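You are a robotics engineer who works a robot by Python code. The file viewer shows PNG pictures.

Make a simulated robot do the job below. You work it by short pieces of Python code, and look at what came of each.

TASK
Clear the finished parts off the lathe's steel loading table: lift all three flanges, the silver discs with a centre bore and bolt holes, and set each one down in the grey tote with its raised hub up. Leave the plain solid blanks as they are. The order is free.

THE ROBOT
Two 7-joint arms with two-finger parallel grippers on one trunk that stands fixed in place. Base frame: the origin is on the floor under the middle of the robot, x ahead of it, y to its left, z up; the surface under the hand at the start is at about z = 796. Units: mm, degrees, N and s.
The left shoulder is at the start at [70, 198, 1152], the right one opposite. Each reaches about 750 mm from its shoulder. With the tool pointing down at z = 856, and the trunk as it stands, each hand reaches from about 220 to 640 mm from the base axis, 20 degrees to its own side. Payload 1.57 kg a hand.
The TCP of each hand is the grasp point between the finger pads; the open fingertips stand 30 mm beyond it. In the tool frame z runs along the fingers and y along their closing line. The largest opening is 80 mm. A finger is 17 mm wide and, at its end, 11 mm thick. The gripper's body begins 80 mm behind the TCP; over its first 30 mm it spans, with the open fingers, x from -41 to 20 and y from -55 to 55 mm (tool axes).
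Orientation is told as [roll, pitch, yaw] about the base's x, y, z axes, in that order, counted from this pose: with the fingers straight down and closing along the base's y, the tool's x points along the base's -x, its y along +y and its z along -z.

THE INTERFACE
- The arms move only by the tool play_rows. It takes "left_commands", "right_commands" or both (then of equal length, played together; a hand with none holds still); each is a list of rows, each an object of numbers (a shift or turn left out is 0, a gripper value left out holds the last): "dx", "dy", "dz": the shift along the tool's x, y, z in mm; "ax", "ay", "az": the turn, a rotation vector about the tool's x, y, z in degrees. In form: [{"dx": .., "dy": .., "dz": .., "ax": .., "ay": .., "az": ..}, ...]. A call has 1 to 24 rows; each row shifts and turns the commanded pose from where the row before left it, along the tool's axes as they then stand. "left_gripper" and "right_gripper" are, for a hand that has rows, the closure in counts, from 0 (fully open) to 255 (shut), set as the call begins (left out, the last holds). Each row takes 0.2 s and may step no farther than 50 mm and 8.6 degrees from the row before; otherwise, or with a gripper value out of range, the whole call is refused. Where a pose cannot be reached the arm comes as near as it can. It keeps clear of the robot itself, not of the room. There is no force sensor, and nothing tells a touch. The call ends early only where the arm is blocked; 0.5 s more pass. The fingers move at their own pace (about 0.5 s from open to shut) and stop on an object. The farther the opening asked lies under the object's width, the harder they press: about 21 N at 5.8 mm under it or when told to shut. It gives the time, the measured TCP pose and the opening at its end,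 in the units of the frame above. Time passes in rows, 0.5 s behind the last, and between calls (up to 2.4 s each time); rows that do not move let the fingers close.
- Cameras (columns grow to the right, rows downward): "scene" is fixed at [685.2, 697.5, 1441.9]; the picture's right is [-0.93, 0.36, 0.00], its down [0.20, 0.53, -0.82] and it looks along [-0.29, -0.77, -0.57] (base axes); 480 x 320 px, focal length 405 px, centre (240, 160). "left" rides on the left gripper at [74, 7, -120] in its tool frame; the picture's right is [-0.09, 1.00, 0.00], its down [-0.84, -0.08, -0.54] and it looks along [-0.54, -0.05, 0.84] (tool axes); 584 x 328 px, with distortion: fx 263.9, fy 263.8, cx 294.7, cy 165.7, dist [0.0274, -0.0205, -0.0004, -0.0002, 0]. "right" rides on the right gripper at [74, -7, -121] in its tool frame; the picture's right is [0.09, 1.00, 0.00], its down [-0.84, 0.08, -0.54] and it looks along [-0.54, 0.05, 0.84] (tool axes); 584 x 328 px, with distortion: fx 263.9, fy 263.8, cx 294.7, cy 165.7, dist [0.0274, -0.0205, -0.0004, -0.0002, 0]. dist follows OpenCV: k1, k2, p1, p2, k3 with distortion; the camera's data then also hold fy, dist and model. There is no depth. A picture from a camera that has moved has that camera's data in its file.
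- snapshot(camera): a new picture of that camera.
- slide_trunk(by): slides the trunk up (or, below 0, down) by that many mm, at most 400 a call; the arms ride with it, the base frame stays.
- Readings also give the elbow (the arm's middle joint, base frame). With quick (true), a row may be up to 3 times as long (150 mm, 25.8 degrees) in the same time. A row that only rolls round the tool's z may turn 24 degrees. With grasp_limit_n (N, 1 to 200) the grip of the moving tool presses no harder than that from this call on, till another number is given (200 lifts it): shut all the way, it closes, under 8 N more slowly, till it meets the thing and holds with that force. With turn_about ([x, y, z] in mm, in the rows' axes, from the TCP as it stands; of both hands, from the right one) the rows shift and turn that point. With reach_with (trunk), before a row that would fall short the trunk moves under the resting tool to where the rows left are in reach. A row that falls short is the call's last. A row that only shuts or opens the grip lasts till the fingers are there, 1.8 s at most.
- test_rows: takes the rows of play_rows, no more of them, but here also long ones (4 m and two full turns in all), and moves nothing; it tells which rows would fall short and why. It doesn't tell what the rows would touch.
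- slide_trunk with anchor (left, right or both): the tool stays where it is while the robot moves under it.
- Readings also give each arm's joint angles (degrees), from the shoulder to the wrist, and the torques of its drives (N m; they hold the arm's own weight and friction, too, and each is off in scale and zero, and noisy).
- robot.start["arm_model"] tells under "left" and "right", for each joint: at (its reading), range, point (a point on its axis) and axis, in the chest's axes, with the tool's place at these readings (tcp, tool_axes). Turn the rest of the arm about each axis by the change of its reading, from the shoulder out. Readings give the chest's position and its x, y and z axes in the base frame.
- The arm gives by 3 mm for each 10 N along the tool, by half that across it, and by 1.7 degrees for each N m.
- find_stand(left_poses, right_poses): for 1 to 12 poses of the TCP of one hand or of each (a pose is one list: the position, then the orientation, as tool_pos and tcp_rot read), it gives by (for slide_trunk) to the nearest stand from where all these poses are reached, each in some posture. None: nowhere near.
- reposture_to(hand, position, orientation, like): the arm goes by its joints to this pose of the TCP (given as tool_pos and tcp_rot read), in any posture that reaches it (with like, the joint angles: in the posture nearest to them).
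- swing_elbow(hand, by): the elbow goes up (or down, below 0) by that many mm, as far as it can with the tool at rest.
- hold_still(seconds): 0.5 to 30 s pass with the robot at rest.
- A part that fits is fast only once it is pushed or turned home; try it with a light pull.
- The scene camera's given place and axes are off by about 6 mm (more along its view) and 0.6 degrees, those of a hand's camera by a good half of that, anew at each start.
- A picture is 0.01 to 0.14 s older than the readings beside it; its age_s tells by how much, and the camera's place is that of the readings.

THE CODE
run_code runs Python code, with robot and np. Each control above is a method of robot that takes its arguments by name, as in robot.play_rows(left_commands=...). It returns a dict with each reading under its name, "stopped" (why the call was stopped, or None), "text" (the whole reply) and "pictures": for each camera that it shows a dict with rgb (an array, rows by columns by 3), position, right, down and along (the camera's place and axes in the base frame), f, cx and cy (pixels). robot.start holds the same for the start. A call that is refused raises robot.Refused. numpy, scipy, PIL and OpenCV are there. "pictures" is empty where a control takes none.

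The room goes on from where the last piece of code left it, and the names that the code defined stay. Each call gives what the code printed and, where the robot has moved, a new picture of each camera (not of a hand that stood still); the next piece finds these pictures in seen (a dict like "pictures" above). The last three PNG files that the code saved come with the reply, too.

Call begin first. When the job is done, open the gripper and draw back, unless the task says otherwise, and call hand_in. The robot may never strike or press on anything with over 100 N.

Request:
begin()

```text
The code runs in /workdir/runs/start0.
t: 0.0
left_tool_pos: [454.7, 293.8, 1156.7]
left_tcp_rot: [0.1, 0.1, 0.0]
left_grip_width: 80.2
left_joint angles: [-24.9, 134.7, 43.0, 90.8, 130.1, -97.0, 29.6]
left_joint torques: [8.44, 4.52, 4.83, -3.71, -0.63, 0.06, 0.05]
left_elbow: [167.5, 364.5, 1315.3]
right_tool_pos: [479.7, -88.5, 1077.2]
right_tcp_rot: [-0.1, 0.0, 0.1]
right_grip_width: 79.8
right_joint angles: [90.6, 28.9, -64.8, 96.0, 93.3, -115.3, 67.9]
right_joint torques: [11.44, -0.38, 5.42, 1.02, -0.87, 0.04, -0.01]
right_elbow: [302.4, -297.4, 1167.9]
trunk travel left (down, up): [-725.0, 215.0]
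chest position: [2.5, 0.6, 1151.2]
chest axes: [[1.0, 0.0004, -0.0028], [-0.0004, 1.0, -0.0006], [0.0028, 0.0006, 1.0]]
at 0 s; pictures: scene, right, left
```

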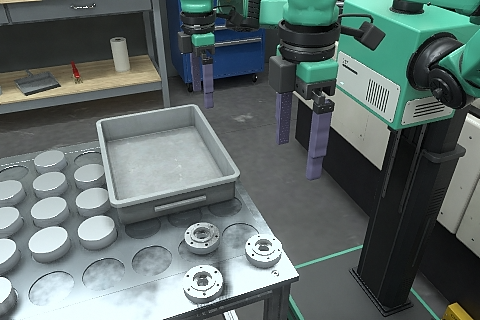

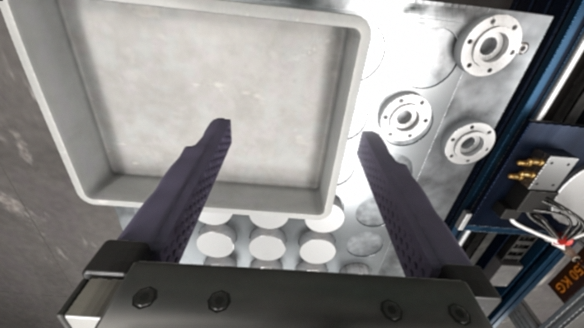

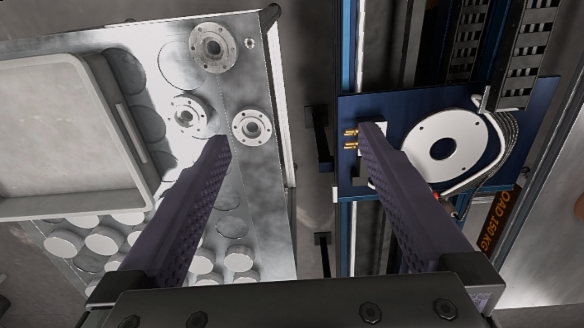

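```python
from PIL import Image
import cv2
S=robot.start
print({k:v for k,v in S.items() if k not in('pictures','text')})
for n,p in S['pictures'].items():
    print(n,{k:v for k,v in p.items() if k!='rgb'})
    Image.fromarray(p['rgb']).resize((p['rgb'].shape[1]*3,p['rgb'].shape[0]*3),Image.LANCZOS).save(f'{n}0.png')
```

```text
{'stopped': None, 't': 0.0, 'left_tool_pos': [454.7, 293.8, 1156.7], 'left_tcp_rot': [0.1, 0.1, 0.0], 'left_grip_width': 80.2, 'left_joint angles': [-24.9, 134.7, 43.0, 90.8, 130.1, -97.0, 29.6], 'left_joint torques': [8.44, 4.52, 4.83, -3.71, -0.63, 0.06, 0.05], 'left_elbow': [167.5, 364.5, 1315.3], 'right_tool_pos': [479.7, -88.5, 1077.2], 'right_tcp_rot': [-0.1, 0.0, 0.1], 'right_grip_width': 79.8, 'right_joint angles': [90.6, 28.9, -64.8, 96.0, 93.3, -115.3, 67.9], 'right_joint torques': [11.44, -0.38, 5.42, 1.02, -0.87, 0.04, -0.01], 'right_elbow': [302.4, -297.4, 1167.9], 'trunk travel left (down, up)': [-725.0, 215.0], 'chest position': [2.5, 0.6, 1151.2], 'chest axes': [[1.0, 0.0004, -0.0028], [-0.0004, 1.0, -0.0006], [0.0028, 0.0006, 1.0]], 'arm_model': {'left': {'at': [-24.87, 134.71, 43.05, 90.82, 130.11, -97.01, 29.63], 'range': [[-66.0, 170.0], [-23.0, 147.0], [-147.0, 147.0], [2.0, 144.0], [-164.0, 164.0], [-115.0, 115.0], [-172.0, 172.0]], 'point': [[66.8, 132.9, 0.6], [66.8, 197.7, 0.6], [88.8, 251.0, 48.5], [164.3, 361.9, 164.1], [251.5, 336.7, 193.4], [447.1, 291.5, 218.0], [447.4, 291.5, 163.0]], 'axis': [[0.0, -1.0, -0.0006], [0.9085, 0.0002, -0.418], [-0.294, -0.7104, -0.6395], [0.403, 0.5145, -0.7569], [-0.8624, 0.4904, -0.1259], [-0.494, -0.8695, -0.0028], [-0.0047, -0.0006, 1.0]], 'slides': [False, False, False, False, False, False, False], 'tcp': [448.1, 291.6, 8.0], 'tool_axes': [[-1.0, -0.0004, -0.0047], [-0.0004, 1.0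, 0.0006], [0.0047, 0.0006, -1.0]]}, 'right': {'at': [90.63, 28.86, -64.81, 96.04, 93.34, -115.25, 67.95], 'range': [[-66.0, 170.0], [-23.0, 147.0], [-147.0, 147.0], [2.0, 144.0], [-164.0, 164.0], [-115.0, 115.0], [-172.0, 172.0]], 'point': [[66.8, -134.2, 0.4], [66.8, -199.0, 0.4], [132.4, -235.2, 1.3], [297.5, -297.6, 15.3], [353.7, -232.1, 56.0], [472.2, -90.9, 139.3], [472.4, -90.9, 84.3]], 'axis': [[0.0, -1.0, -0.0006], [0.0138, 0.0006, -0.9999], [0.8757, -0.4827, 0.0118], [-0.2179, -0.3732, 0.9018], [0.3363, 0.8387, 0.4284], [0.9273, -0.3742, 0.0046], [0.005, 0.0001, -1.0]], 'slides': [False, False, False, False, False, False, False], 'tcp': [473.2, -90.9, -70.7], 'tool_axes': [[-1.0, -0.0013, -0.005], [-0.0013, 1.0, 0.0001], [0.005, 0.0001, -1.0]]}}}
scene {'position': array([ 685.2,  697.5, 1441.9]), 'right': array([-0.9343,  0.3565,  0.    ]), 'down': array([ 0.203 ,  0.5321, -0.822 ]), 'along': array([-0.293 , -0.768 , -0.5695]), 'f': 404.6, 'cx': 240.0, 'cy': 160.0, 'age_s': 0.073}
right {'position': array([ 407.2,  -97. , 1199.1]), 'right': array([-9.520e-02,  9.955e-01,  3.000e-04]), 'down': array([0.8363, 0.0798, 0.5424]), 'along': array([ 0.54  ,  0.0519, -0.8401]), 'f': 263.9, 'cx': 294.7, 'cy': 165.7, 'fy': 263.8, 'dist': array([ 0.0274, -0.0205, -0.0004, -0.0002,  0.    ]), 'model': 'radial', 'age_s': 0.022}
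left {'position': array([ 379.7,  298.7, 1276.3]), 'right': array([ 9.160e-02,  9.958e-01, -8.000e-04]), 'down': array([ 0.8376, -0.0766,  0.5408]), 'along': array([ 0.5385, -0.0502, -0.8411]), 'f': 263.9, 'cx': 294.7, 'cy': 165.7, 'fy': 263.8, 'dist': array([ 0.0274, -0.0205, -0.0004, -0.0002,  0.    ]), 'model': 'radial', 'age_s': 0.035}
at 0 s; pictures: scene0.png, right0.png, left0.png
```

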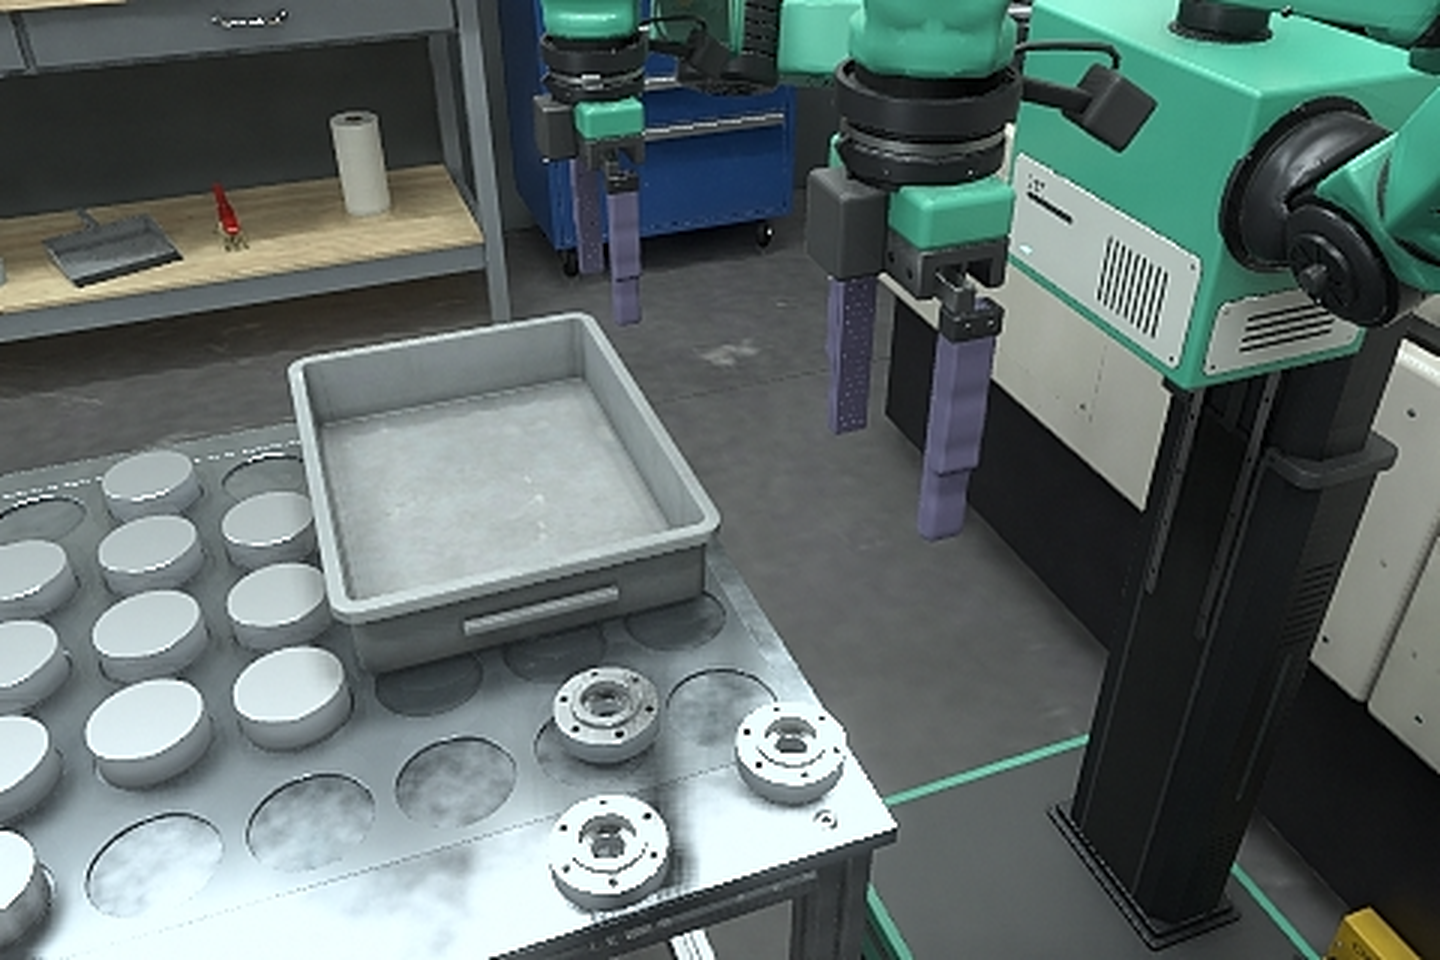

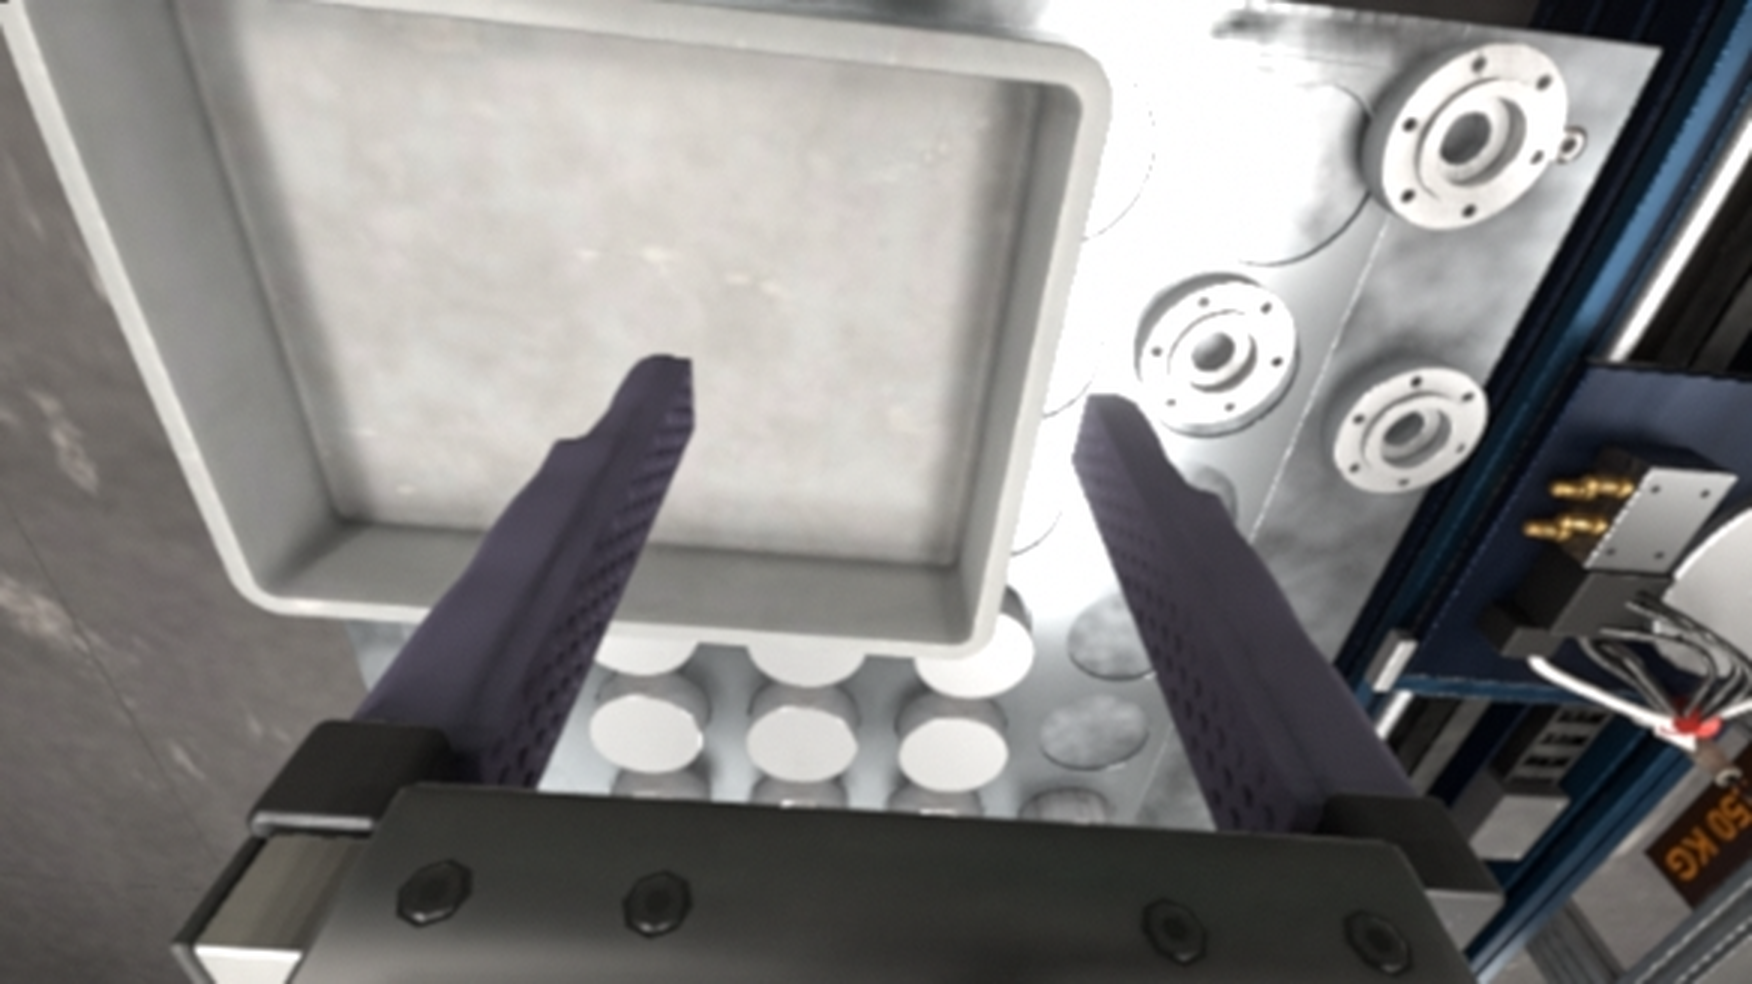

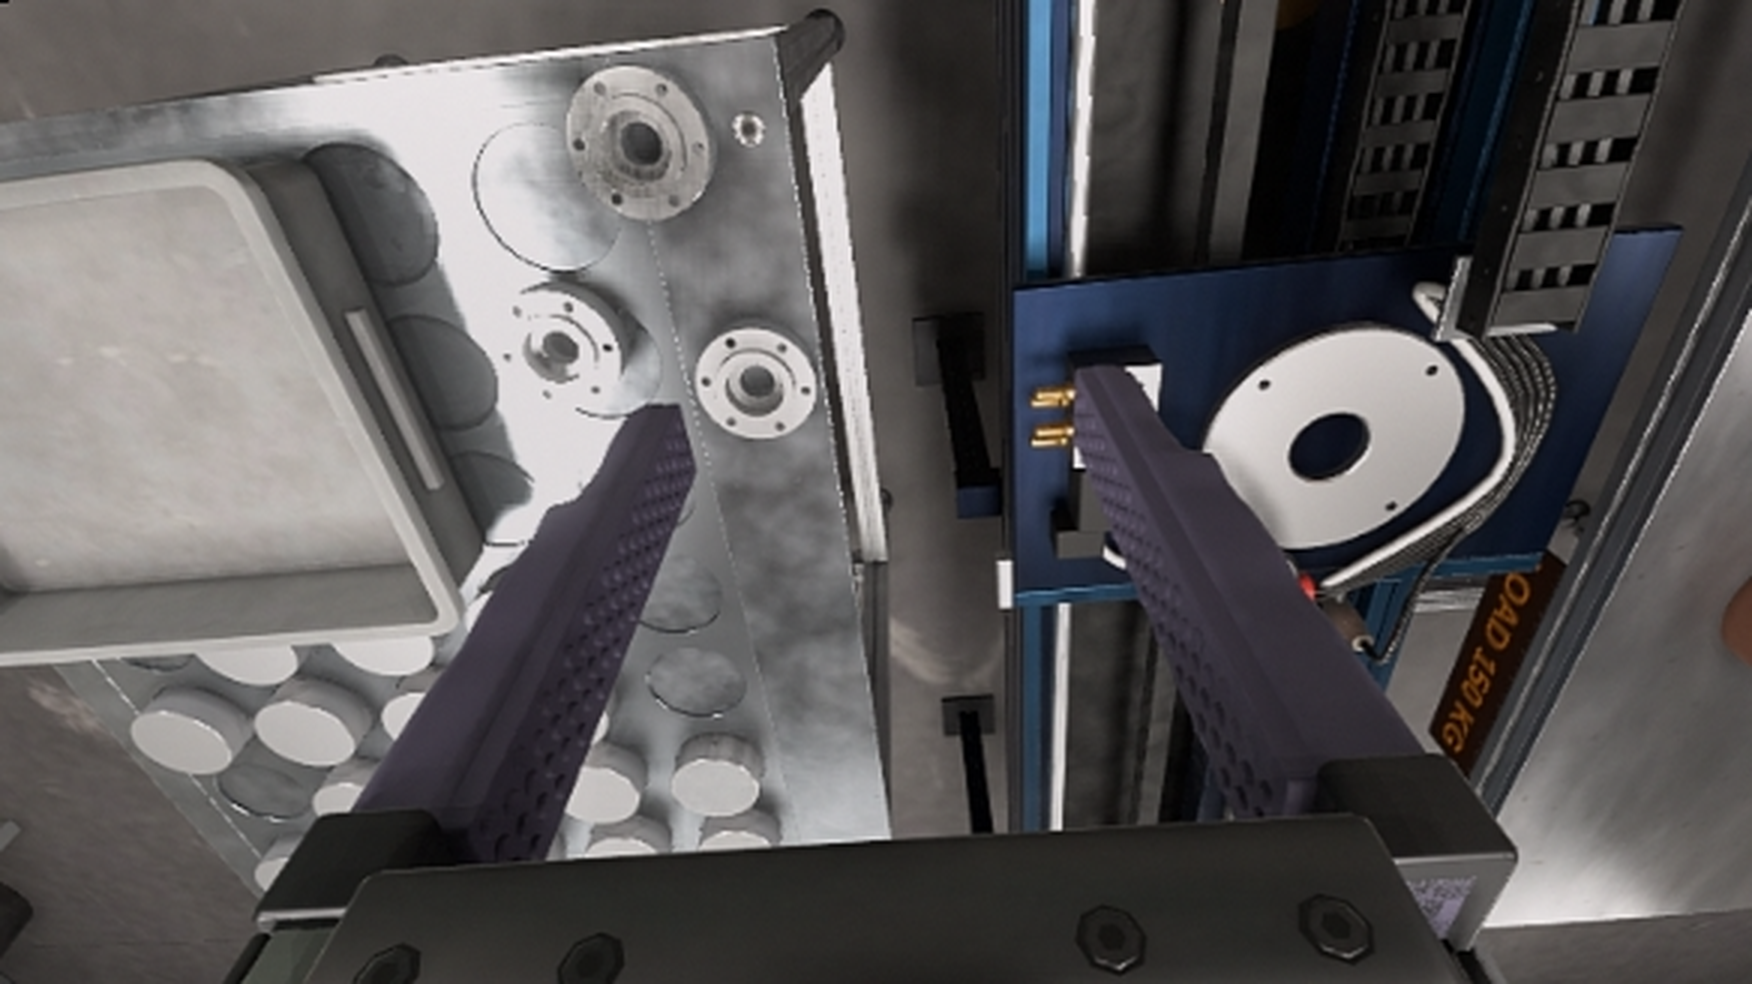

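```python
from scipy.spatial.transform import Rotation as Rot
def ray(p,u,v):
    if 'dist' in p:
        K=np.array([[p['f'],0,p['cx']],[0,p['fy'],p['cy']],[0,0,1]])
        x,y=cv2.undistortPoints(np.array([[[u,v]]],float),K,np.array(p['dist']))[0,0]
    else:
        x,y=(u-p['cx'])/p['f'],(v-p['cy'])/p['f']
    d=x*np.array(p['right'])+y*np.array(p['down'])+np.array(p['along'])
    return np.array(p['position'],float),d/np.linalg.norm(d)
def proj(p,P):
    P=np.atleast_2d(np.array(P,float))-p['position']
    c=np.stack([P@p['right'],P@p['down'],P@p['along']],1)
    if 'dist' in p:
        K=np.array([[p['f'],0,p['cx']],[0,p['fy'],p['cy']],[0,0,1]])
        return cv2.projectPoints(c,np.zeros(3),np.zeros(3),K,np.array(p['dist']))[0][:,0]
    return np.stack([c[:,0]/c[:,2]*p['f']+p['cx'],c[:,1]/c[:,2]*p['f']+p['cy']],1)
def onz(p,u,v,z):
    o,d=ray(p,u,v); return o+d*(z-o[2])/d[2]
def tri(obs):
    A=np.zeros((3,3));b=np.zeros(3);rs=[]
    for p,u,v in obs:
        o,d=ray(p,u,v);M=np.eye(3)-np.outer(d,d);A+=M;b+=M@o;rs.append((o,M))
    X=np.linalg.solve(A,b)
    return X.round(1),[round(float(np.linalg.norm(M@(X-o))),1) for o,M in rs]
def s3(U,V,k=3): return (U+.5)/k-.5,(V+.5)/k-.5
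P0=S['pictures'];sc,R0,L0=P0['scene'],P0['right'],P0['left']
print('A',tri([(sc,*s3(790,735)),(R0,*s3(1475,135)),(L0,*s3(640,143))]))
print('B',tri([(sc,*s3(606,703)),(R0,*s3(1218,352)),(L0,*s3(556,349))]))
print('C',tri([(sc,*s3(608,838)),(R0,*s3(1412,430)),(L0,*s3(756,383))]))
print('bolt',tri([(sc,*s3(825,820)),(R0,*s3(1570,145)),(L0,*s3(748,128))]))
print('corner',tri([(sc,*s3(897,829)),(R0,*s3(1660,48)),(L0,*s3(778,34))]))
print('tote near-left',tri([(sc,*s3(715,525)),(R0,*s3(1095,62)),(L0,*s3(225,165))]))
print('tote far-left',tri([(sc,*s3(342,615)),(R0,*s3(980,648)),(L0,*s3(452,625))]))
print('tote far-right',tri([(sc,*s3(293,365)),(R0,*s3(255,603))]))
print('tote floor far-right',tri([(sc,*s3(318,428)),(R0,*s3(343,520))]))
for z in (815,825,835):
    a=onz(L0,*s3(566,143),z);b=onz(L0,*s3(713,143),z);print(z,np.linalg.norm(a-b))
    a=onz(L0,*s3(696,383),z);b=onz(L0,*s3(816,383),z);print(z,np.linalg.norm(a-b))
```

```text
A (array([435.7, 164.5, 822.8]), [4.4, 2.8, 1.6])
B (array([543.9,  85.7, 821.7]), [4.9, 2.4, 2.9])
C (array([576.7, 201.6, 822.7]), [4.6, 2.7, 2.3])
bolt (array([436.3, 222.2, 803.2]), [5.9, 3.3, 4.1])
corner (array([394.4, 244.4, 799.7]), [5.7, 3.3, 3.4])
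tote near-left (array([421.5, -18.3, 872.5]), [4.1, 2.5, 1.7])
tote far-left (array([705.8, -15.3, 876. ]), [6.4, 1.7, 5.0])
tote far-right (array([ 706.4, -395.2,  877.4]), [3.4, 3.4])
tote floor far-right (array([ 697.5, -385. ,  811.2]), [4.4, 4.4])
815 78.47324106639672
815 75.83391926333027
825 76.77210859151278
825 74.1900016551939
835 75.07097611662884
835 72.54608404705755
at 0 s; pictures: none, as the robot has not moved
```

```python
from scipy.spatial.transform import Slerp
RD=np.diag([-1.,1,-1])
def Rm(rpy): return Rot.from_euler('xyz',rpy,degrees=True).as_matrix()@RD
def rpy(R): return Rot.from_matrix(R@RD.T).as_euler('xyz',degrees=True)
last=dict(S)
def upd(r):
    global last
    last=r
    return r
def pose(h): return np.array(last[h+'_tool_pos'],float),Rm(last[h+'_tcp_rot'])
def mkrows(p0,R0_,way,step=25,ang=5):
    rows=[];p,R=p0.copy(),R0_.copy()
    for (p1,R1) in way:
        p1=np.array(p1,float)
        rv=Rot.from_matrix(R.T@R1).as_rotvec()
        n=max(1,int(np.ceil(max(np.linalg.norm(p1-p)/step,np.degrees(np.linalg.norm(rv))/ang))))
        pa,Ra=p.copy(),R.copy()
        for i in range(1,n+1):
            pi=pa+(p1-pa)*i/n;Ri=Ra@Rot.from_rotvec(rv*i/n).as_matrix()
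            d=R.T@(pi-p);a=np.degrees(Rot.from_matrix(R.T@Ri).as_rotvec())
            rows.append(dict(dx=float(d[0]),dy=float(d[1]),dz=float(d[2]),ax=float(a[0]),ay=float(a[1]),az=float(a[2])))
            p,R=pi,Ri
    return rows
def st(h):
    print(h,last[h+'_tool_pos'],last[h+'_tcp_rot'],'w',last[h+'_grip_width'],'q',last[h+'_joint angles'],'elb',last[h+'_elbow'],'tq',last[h+'_joint torques'],'stop',last.get('stopped'),'chest',last['chest position'][2])
def move(h,way,step=25,ang=5,grip=None,quiet=False,**kw):
    p,R=pose(h)
    rows=mkrows(p,R,way,step,ang)
    for i in range(0,len(rows),24):
        a={h+'_commands':rows[i:i+24]}
        if grip is not None:a[h+'_gripper']=grip
        r=upd(robot.play_rows(**a,**kw))
        if r['stopped']:
            print('STOPPED',r['text']);break
    if not quiet: st(h)
    return r
def test(h,way,start=None):
    p,R=pose(h) if start is None else start
    rows=mkrows(p,R,way,1000,170)
    r=robot.test_rows(**{h+'_commands':rows});return r['text']
def big(p,name,k=3,box=None):
    im=Image.fromarray(p['rgb'])
    if box: im=im.crop(box)
    im.resize((im.width*k,im.height*k),Image.LANCZOS).save(name)
print(test('left',[([440,165,930],Rm([0,0,0]))]))
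print(test('left',[([440,165,930],Rm([0,0,0])),([436,165,840],Rm([0,0,0])),([436,165,950],Rm([0,0,0])),([480,-80,950],Rm([0,0,-30])),([480,-80,850],Rm([0,0,-30]))]))
```

```text
every row is in reach
left hand would fall short: row 4, 5 (row 4: joint 1, 2 at its end (1 is at the shoulder); short by 164.0 mm and 20.0 degrees; the last pose is in reach with the trunk moved by 50.0 mm; with reach_with the robot looks for a place from which the rows are in reach)
at 0 s; pictures: scene
```

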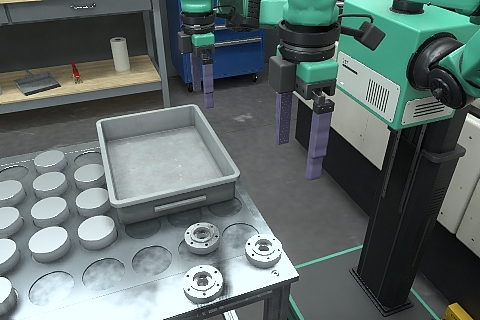

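```python
r=move('left',[([440,165,920],Rm([0,0,0]))],step=30)
L1=robot.snapshot(camera='left')['pictures']['left']
big(L1,'L1.png')
```

```text
left [440.2, 162.5, 919.7] [0.1, 0.1, 0.0] w 80.2 q [-50.3, 141.2, 41.8, 118.1, 109.9, -59.6, 60.8] elb [241.6, 339.8, 1267.2] tq [10.04, 1.04, 5.05, -2.3, -0.56, 0.09, 0.09] stop None chest 1151.0
at 3 s; pictures: scene, left, L1.png
```

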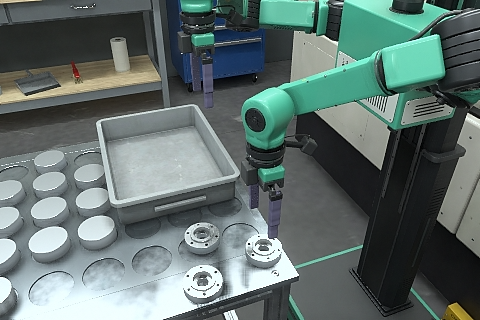

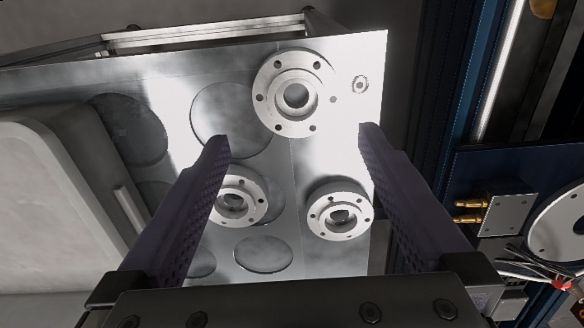

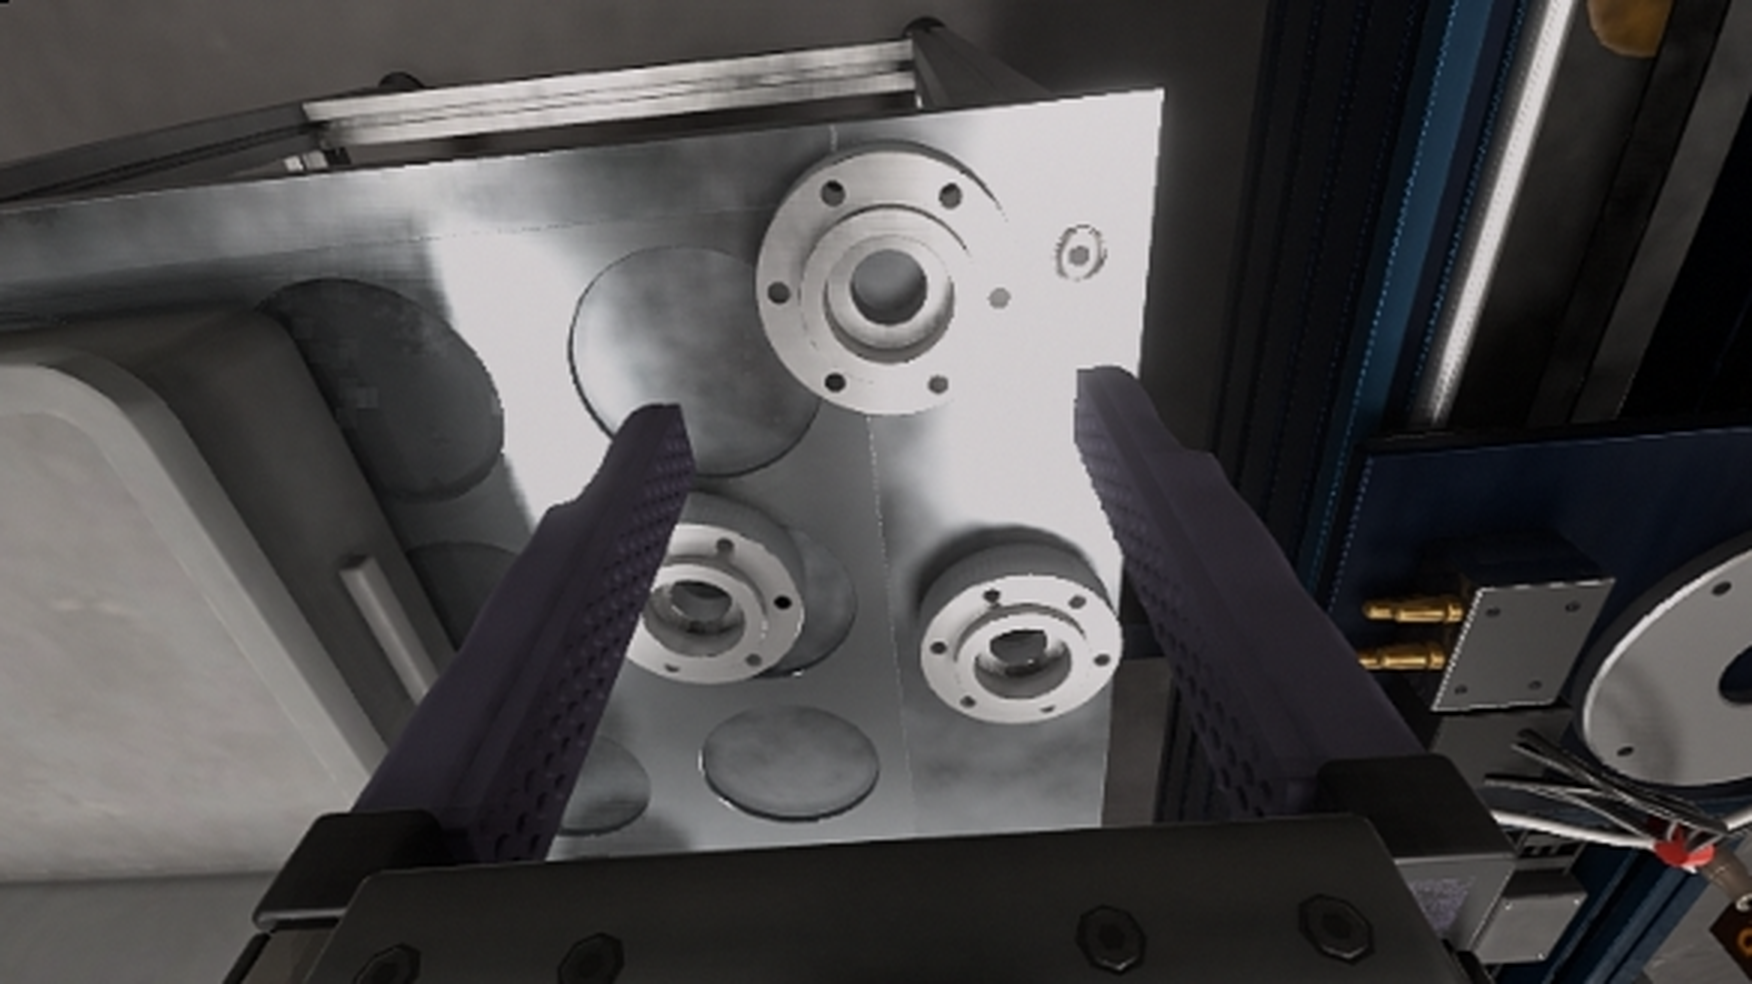

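```python
r=move('left',[([370,165,890],Rm([0,0,0]))],step=25)
L2=robot.snapshot(camera='left')['pictures']['left']
big(L2,'L2.png')
```

```text
left [369.8, 165.2, 890.7] [0.0, 0.0, 0.0] w 80.2 q [-44.7, 135.7, 32.0, 136.7, 97.4, -53.1, 73.9] elb [218.5, 363.8, 1270.3] tq [8.17, 1.59, 4.23, -1.42, -0.54, 0.17, 0.1] stop None chest 1151.0
at 4 s; pictures: scene, left, L2.png
```

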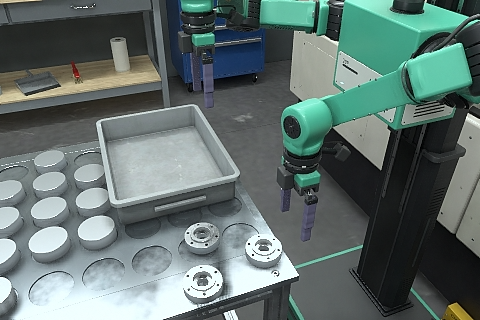

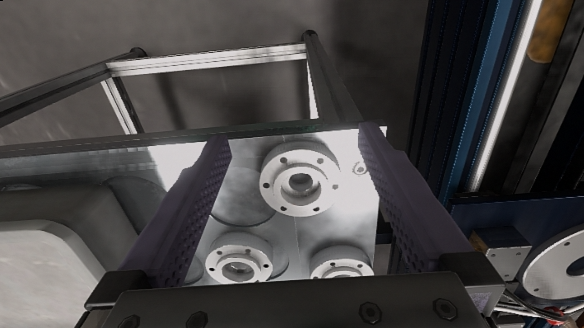

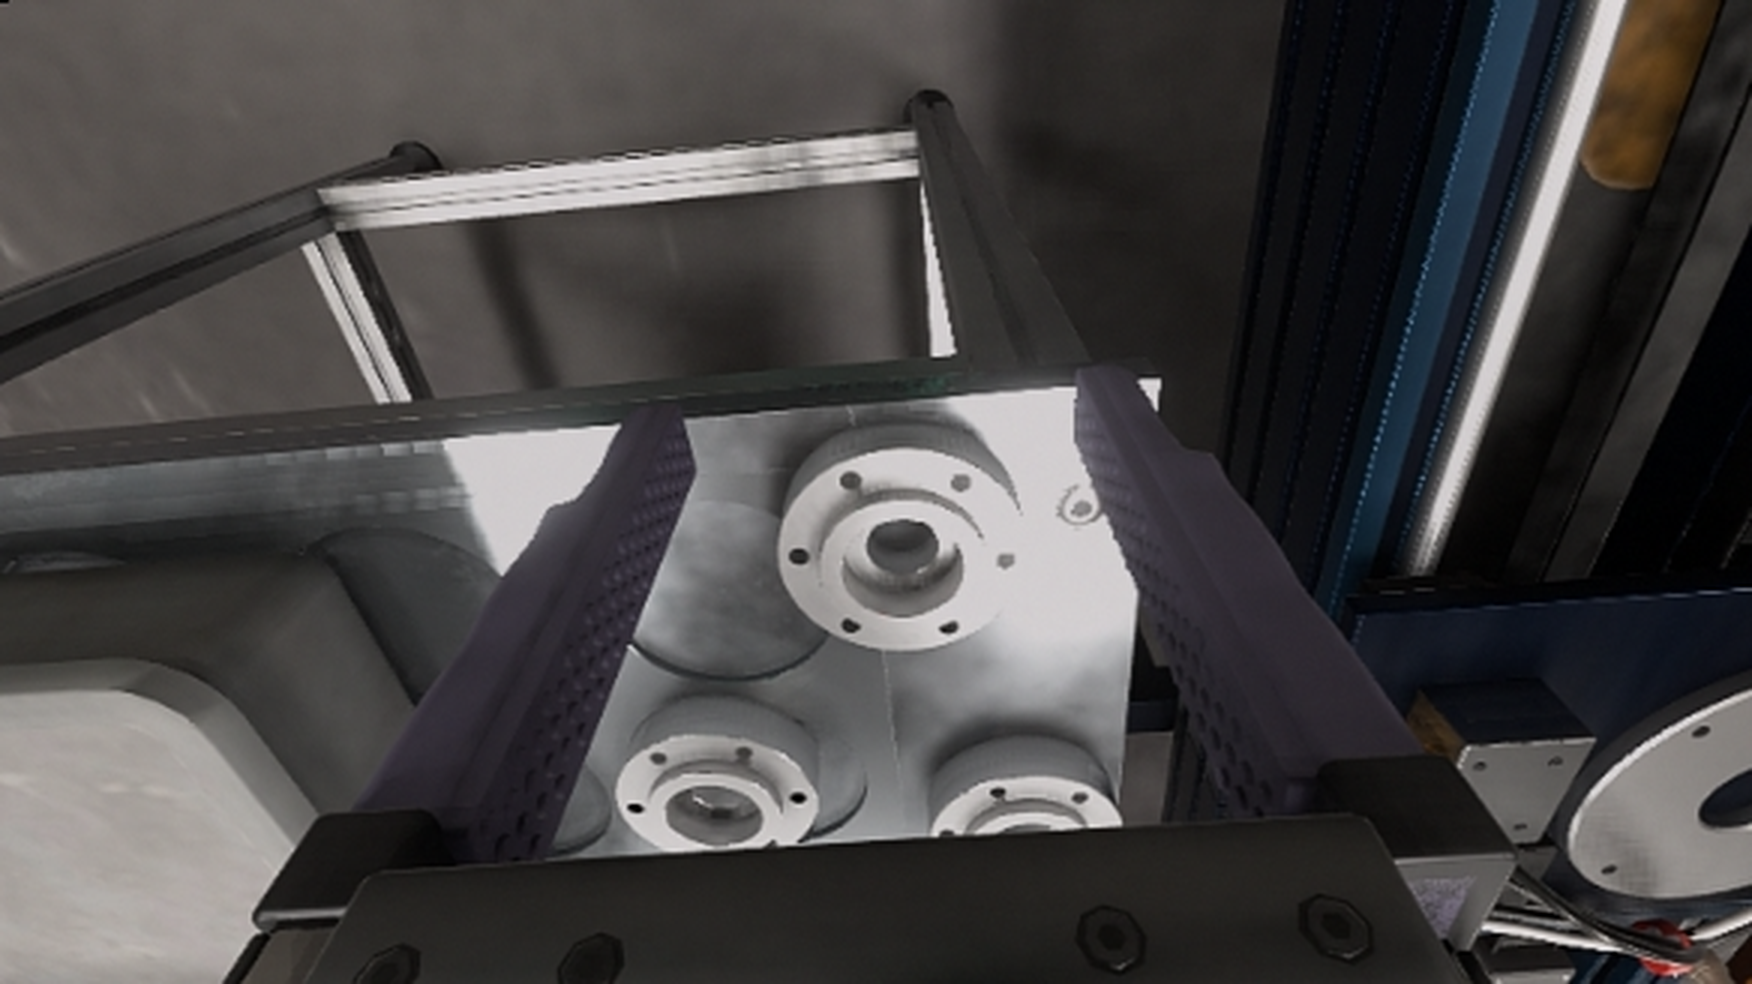

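```python
h1=[(833,193),(950,196),(999,297),(938,384),(835,382),(779,292)]
h2=[(850,481),(960,483),(1006,560),(949,627),(850,626),(798,556)]
h0=[(600,89),(662,89),(699,148),(675,202),(616,198),(579,144)]
H=[]
for a,b,c in zip(h1,h2,h0):
    X,e=tri([(L1,*s3(*a)),(L2,*s3(*b))]);X2,e2=tri([(L1,*s3(*a)),(L2,*s3(*b)),(L0,*s3(*c))]);print(X,e,X2,e2);H.append(X)
H=np.array(H);print(H.mean(0),np.linalg.norm(H-H.mean(0),axis=1))
print('bolt',tri([(L1,*s3(1079,255)),(L2,*s3(1081,509))]))
print('corner',tri([(L1,*s3(1163,89)),(L2,*s3(1161,379))]))
def circ(c,r,z,n=90):
    t=np.linspace(0,2*np.pi,n);return np.stack([c[0]+r*np.cos(t),c[1]+r*np.sin(t),np.full(n,z)],1)
def overlay(p,name,items,box,k=8):
    im=np.array(Image.fromarray(p['rgb']).crop(box).resize(((box[2]-box[0])*k,(box[3]-box[1])*k),Image.BICUBIC))
    for P,col in items:
        uv=(proj(p,P)-np.array(box[:2])+.5)*k-.5
        for u,v in uv: cv2.circle(im,(int(round(u)),int(round(v))),1,col,-1)
    Image.fromarray(im).save(name)
c=H.mean(0)
it=[(circ(c,37.5,c[2]),(255,0,0)),(circ(c,37.5,c[2]-22),(0,255,0)),(circ(c,23.5,c[2]+5),(0,0,255)),(circ(c,17,c[2]+5),(255,0,255))]
overlay(L1,'o1.png',it,(235,35,360,150));overlay(L2,'o2.png',it,(240,125,360,230))
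```

```text
[411.  151.3 820.8] [0.3, 0.3] [410.4 151.  822.7] [0.8, 0.5, 1.0]
[414.6 181.9 820.6] [0.2, 0.2] [413.6 181.7 822.8] [0.6, 0.4, 0.4]
[442.9 194.5 820.9] [0.2, 0.2] [442.3 194.2 822.1] [0.4, 0.3, 0.4]
[467.8 176.  821.2] [0.0, 0.0] [467.5 175.6 822. ] [0.5, 0.5, 1.0]
[464.1 145.  821.6] [0.3, 0.3] [462.7 144.9 824.1] [0.8, 0.6, 1.0]
[435.9 132.7 820.6] [0.4, 0.4] [434.8 132.6 822.9] [0.9, 0.5, 0.9]
[439.38333333 163.56666667 820.95      ] [30.92098353 30.82932406 31.13262847 31.01865926 30.920175   31.06456538]
bolt (array([438.4, 220.1, 803.5]), [0.2, 0.2])
corner (array([396.9, 241.2, 801.5]), [0.0, 0.0])
at 4 s; pictures: o1.png, o2.png
```

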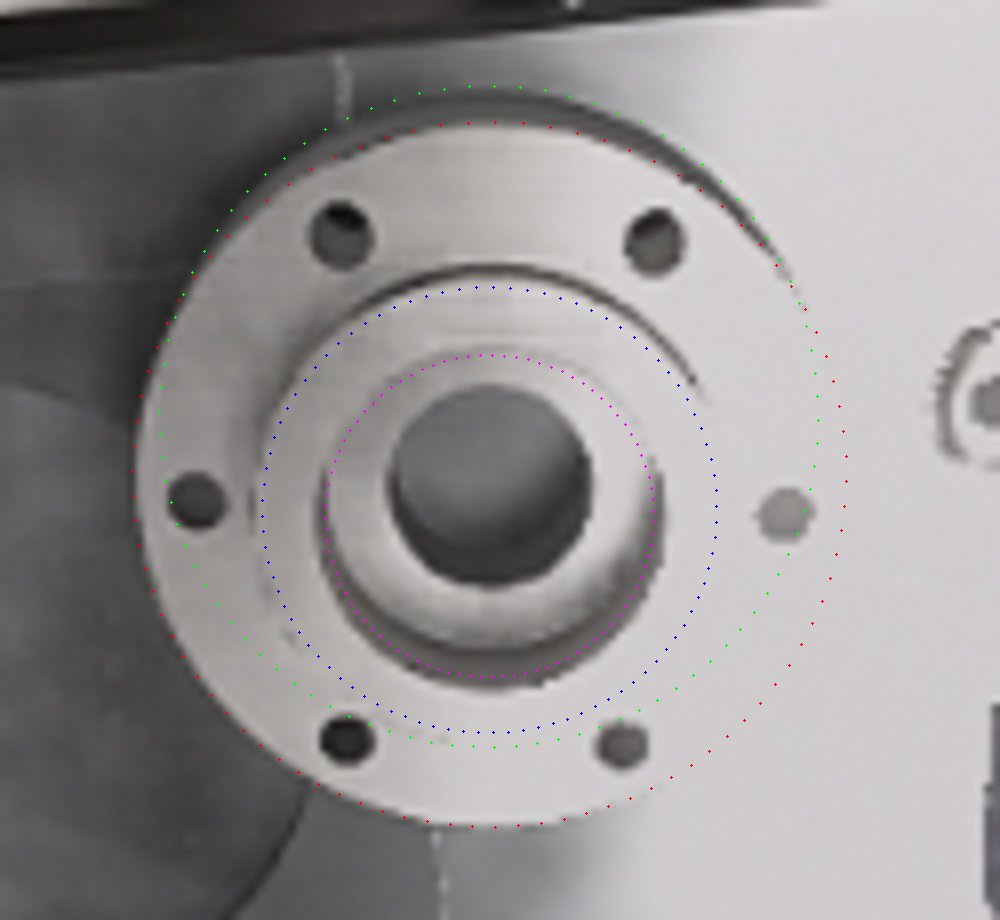

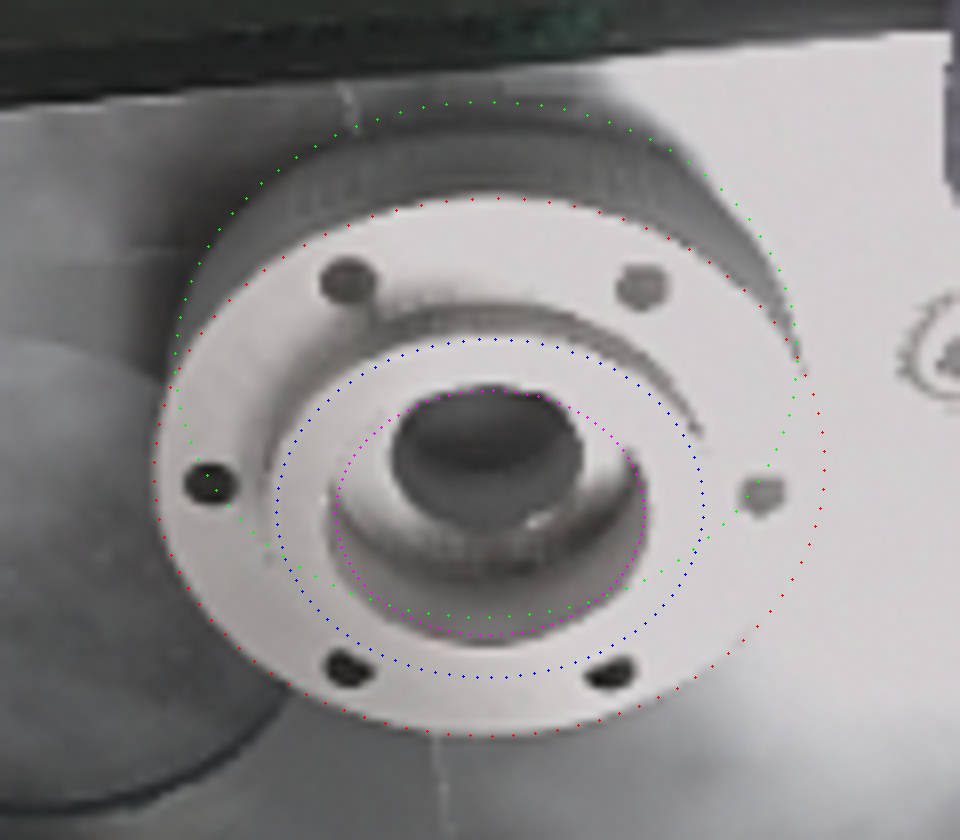

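```python
from scipy.optimize import least_squares
AM=S['arm_model']
def fk(h,q,cz=1151.,full=False):
    m=AM[h];R=np.eye(3);t=np.zeros(3);pts=[]
    for i in range(7):
        a=np.array(m['axis'][i]);a/=np.linalg.norm(a);p=np.array(m['point'][i])
        pts.append(R@p+t)
        Ri=Rot.from_rotvec(a*np.radians(q[i]-m['at'][i])).as_matrix()
        t=t+R@(p-Ri@p);R=R@Ri
    C=np.array(S['chest axes']).T;o=np.array([2.5,0.6,cz])
    P=C@(R@np.array(m['tcp'])+t)+o;Rt=C@R@np.array(m['tool_axes']).T
    if full: return P,Rt,np.array([C@x+o for x in pts])
    return P,Rt
print(fk('left',last['left_joint angles']))
def ik(h,p,R,q0,cz=1151.,margin=3):
    rg=np.array(AM[h]['range']);lo,hi=rg[:,0]+margin,rg[:,1]-margin
    q0=np.clip(q0,lo+.01,hi-.01)
    def f(q):
        P,Rt=fk(h,q,cz);return np.r_[P-p,np.degrees(Rot.from_matrix(Rt.T@R).as_rotvec())*3,(q-q0)*0.01]
    s=least_squares(f,q0,bounds=(lo,hi));return s.x.round(0),round(float(np.linalg.norm(s.fun[:6])),1)
qn=np.array([80,30,-60,90,90,-100,60.])
for cz in (1151,1100):
  for p,yaw in [((439,164,836),0),((547,85,836),0),((580,200,836),0),((480,-80,845),-30),((480,-170,845),-30),((570,-80,845),-30)]:
    for h in('left','right'):
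        best=None
        for q0 in ([80,30,60,90,-90,-100,0],[80,30,-60,90,90,-100,0],[80,30,60,90,90,-100,0],[80,30,-60,90,-90,100,0],[80,30,60,90,-90,100,0]):
            q,e=ik(h,np.array(p,float),Rm([0,0,yaw if h=='left' else 20]),np.array(q0,float),cz)
            if best is None or e<best[1]-.3:best=(q,e)
        print(cz,p,h,best)
p,R=pose('left')
pts=np.array([[x,y,z] for y in(-40.1,40.1) for x in(-8.5,8.5) for z in np.linspace(-40,30,15)])
overlay(L2,'o1.png',[(pts@R.T+p,(255,0,0))],(170,100,420,230),k=6)
```

```text
(array([366.15016767, 164.76247306, 891.49075687]), array([[-1.00000522e+00, -2.72654619e-03,  3.51734784e-03],
       [-2.73455983e-03,  9.99996300e-01, -9.90966227e-04],
       [-3.51462521e-03, -9.99798295e-04, -1.00000865e+00]]))
1151 (439, 164, 836) left (array([ 54.,  49., -70., 113.,  66., -91.,  60.]), 0.0)
1151 (439, 164, 836) right (array([ 71., -20., -89.,  54.,  71., -85.,  55.]), 0.0)
1151 (547, 85, 836) left (array([ 67.,  17., -75.,  70.,  67., -89.,  49.]), 0.0)
1151 (547, 85, 836) right (array([ 78., -20., -97.,  30.,  86., -76.,  31.]), 11.1)
1151 (580, 200, 836) left (array([  87.,  -20.,  121.,   30., -117.,  -72.,   -7.]), 0.1)
1151 (580, 200, 836) right (array([ 77., -20., -97.,  40.,  78., -61.,  43.]), 75.2)
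1151 (480, -80, 845) left (array([ 69.,  -3., -83.,  68.,  68., -90.,  40.]), 0.0)
1151 (480, -80, 845) right (array([ 62.,  29., -75.,  96.,  66., -93.,  43.]), 0.0)
1151 (480, -170, 845) left (array([ 77., -20., -95.,  49.,  80., -78.,  40.]), 16.5)
1151 (480, -170, 845) right (array([ 60.,  44., -72., 102.,  69., -91.,  34.]), 0.0)
1151 (570, -80, 845) left (array([ 80., -20., -97.,  27.,  87., -75.,  18.]), 20.7)
1151 (570, -80, 845) right (array([ 72.,  11., -78.,  57.,  71., -87.,  25.]), 0.0)
1100 (439, 164, 836) left (array([ 60.,  50., -68., 117.,  73., -97.,  62.]), 0.0)
1100 (439, 164, 836) right (array([ 74., -18., -83.,  59.,  71., -93.,  56.]), 0.0)
1100 (547, 85, 836) left (array([ 71.,  19., -73.,  74.,  70., -95.,  51.]), 0.0)
1100 (547, 85, 836) right (array([ 84., -20., -93.,  31.,  88., -83.,  31.]), 6.5)
1100 (580, 200, 836) left (array([ 68., -20.,  40.,  39., -44., -97.,  -7.]), 0.0)
1100 (580, 200, 836) right (array([ 83., -20., -95.,  41.,  82., -67.,  43.]), 70.5)
1100 (480, -80, 845) left (array([ 74.,  -2., -80.,  72.,  72., -95.,  42.]), 0.0)
1100 (480, -80, 845) right (array([ 68.,  30., -72., 100.,  72., -99.,  45.]), 0.0)
1100 (480, -170, 845) left (array([ 84., -20., -92.,  50.,  85., -83.,  41.]), 13.1)
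1100 (480, -170, 845) right (array([ 65.,  45., -69., 105.,  74., -97.,  36.]), 0.0)
1100 (570, -80, 845) left (array([ 85., -20., -94.,  28.,  88., -81.,  18.]), 16.6)
1100 (570, -80, 845) right (array([ 76.,  13., -76.,  62.,  73., -93.,  27.]), 0.0)
at 4 s; pictures: o1.png
```

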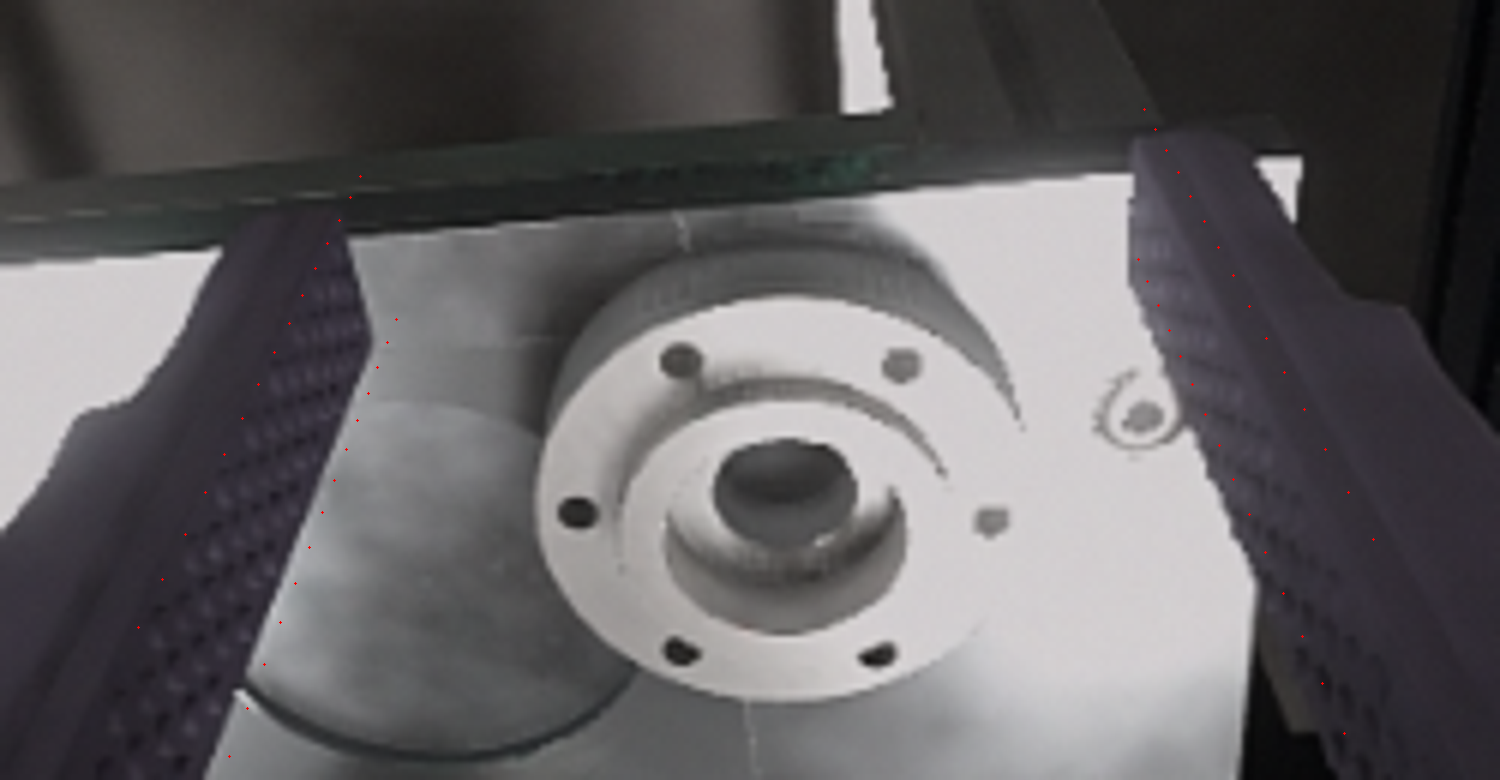

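```python
print(test('right',[([420,-420,1100],Rm([0,0,40]))]))
r=move('right',[([420,-420,1100],Rm([0,0,40]))],step=30)
r=move('left',[([400,230,1060],Rm([0,0,0]))],step=30)
q,e=ik('left',np.array([420,220,1040.]),Rm([0,0,0]),np.array([70,49,-70,113,66,-100,60.]));print(q,e,fk('left',q,full=True)[2][3])
```

```text
every row is in reach
right [419.0, -421.7, 1099.4] [0.1, -0.2, 40.2] w 79.8 q [113.6, 76.9, -86.5, 96.0, 98.8, -115.4, -18.8] elb [146.3, -432.7, 1185.3] tq [7.08, -3.26, 5.61, 0.46, -0.86, -0.02, 0.06] stop None chest 1149.0
left [399.0, 230.6, 1059.3] [0.0, 0.0, 0.0] w 80.2 q [-22.7, 123.9, 40.6, 122.6, 123.1, -83.9, 49.2] elb [150.1, 394.4, 1281.7] tq [7.49, 3.87, 5.16, -3.33, -0.66, 0.04, 0.03] stop None chest 1149.0
[  80.   60.  -59.  120.   97. -112.   60.] 0.0 [ 215.09046048  402.81272249 1140.12738288]
at 10 s; pictures: scene, right, left
```

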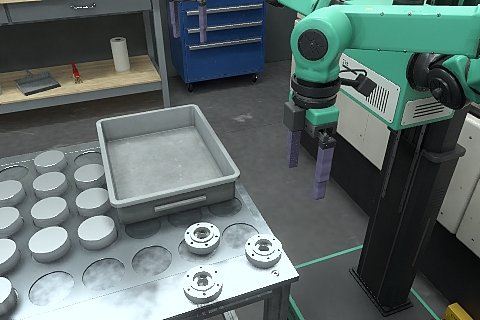

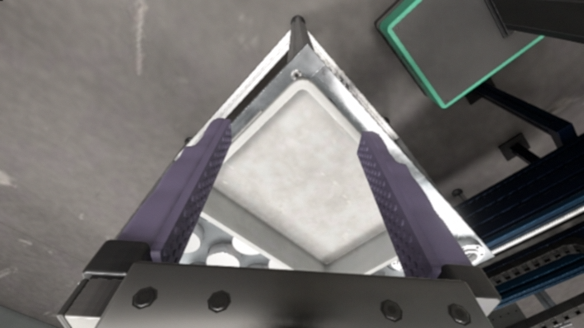

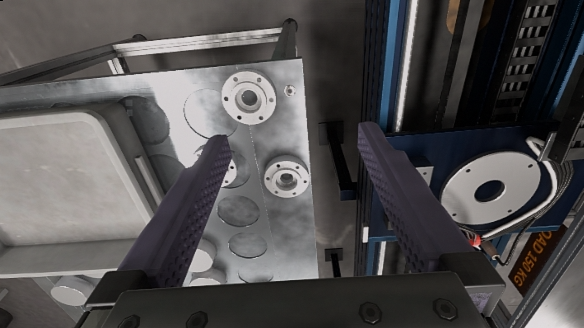

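```python
L3=seen['left'];R1=seen['right']
r=upd(robot.reposture_to(hand='left',position=[420,220,1040],orientation=[0,0,0],like=[80,60,-59,120,97,-112,60]));st('left')
r=upd(robot.slide_trunk(by=-50));st('left');st('right')
```

```text
left [420.1, 219.2, 1039.7] [0.0, 0.2, -0.1] w 80.2 q [79.5, 61.3, -58.7, 121.0, 97.4, -111.4, 59.6] elb [209.4, 405.1, 1143.5] tq [8.89, 0.67, 6.2, -0.62, -0.53, 0.07, 0.08] stop None chest 1154.3
left [420.6, 220.7, 989.7] [-0.2, 0.2, -0.1] w 80.2 q [80.7, 61.4, -59.0, 120.6, 98.3, -111.7, 59.6] elb [211.5, 406.7, 1091.4] tq [8.22, 1.49, 5.67, -0.33, -0.66, 0.16, 0.06] stop None chest 1099.7
right [416.7, -422.8, 1050.0] [0.2, -0.2, 39.9] w 79.8 q [113.3, 76.9, -86.2, 95.9, 98.8, -115.5, -18.8] elb [146.5, -432.5, 1138.7] tq [6.56, -3.2, 5.27, 0.68, -0.98, 0.15, 0.02] stop None chest 1099.7
at 15 s; pictures: scene, right, left
```

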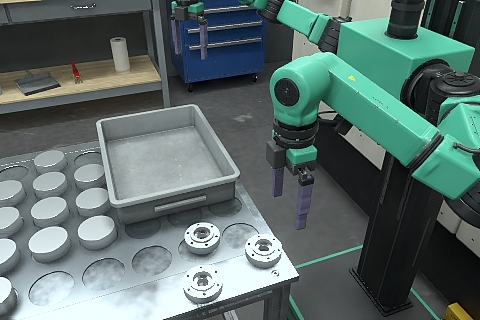

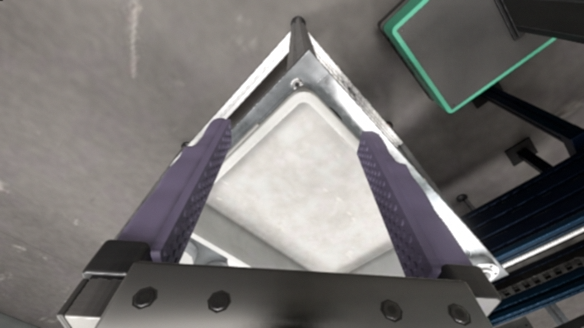

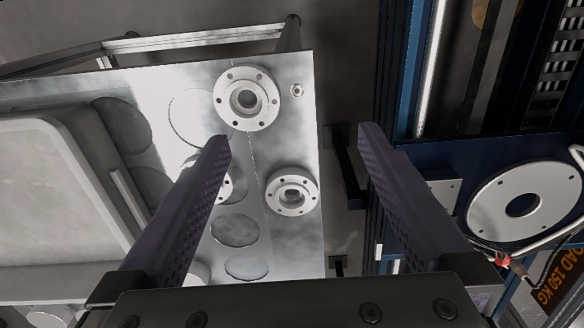

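```python
views=[]
def snap(h='left'):
    r=robot.snapshot(camera=h);p=dict(r['pictures'][h]);p['tcp']=pose(h);return p
plan=[([440,164,890],[0,0,0]),([440,164,890],[0,0,-70]),([435,164,890],[0,0,60]),([420,164,900],[0,-20,0]),([440,164,880],[0,10,0])]
print(test('left',[(p,Rm(a)) for p,a in plan]))
```

```text
every row is in reach
at 15 s; pictures: scene
```

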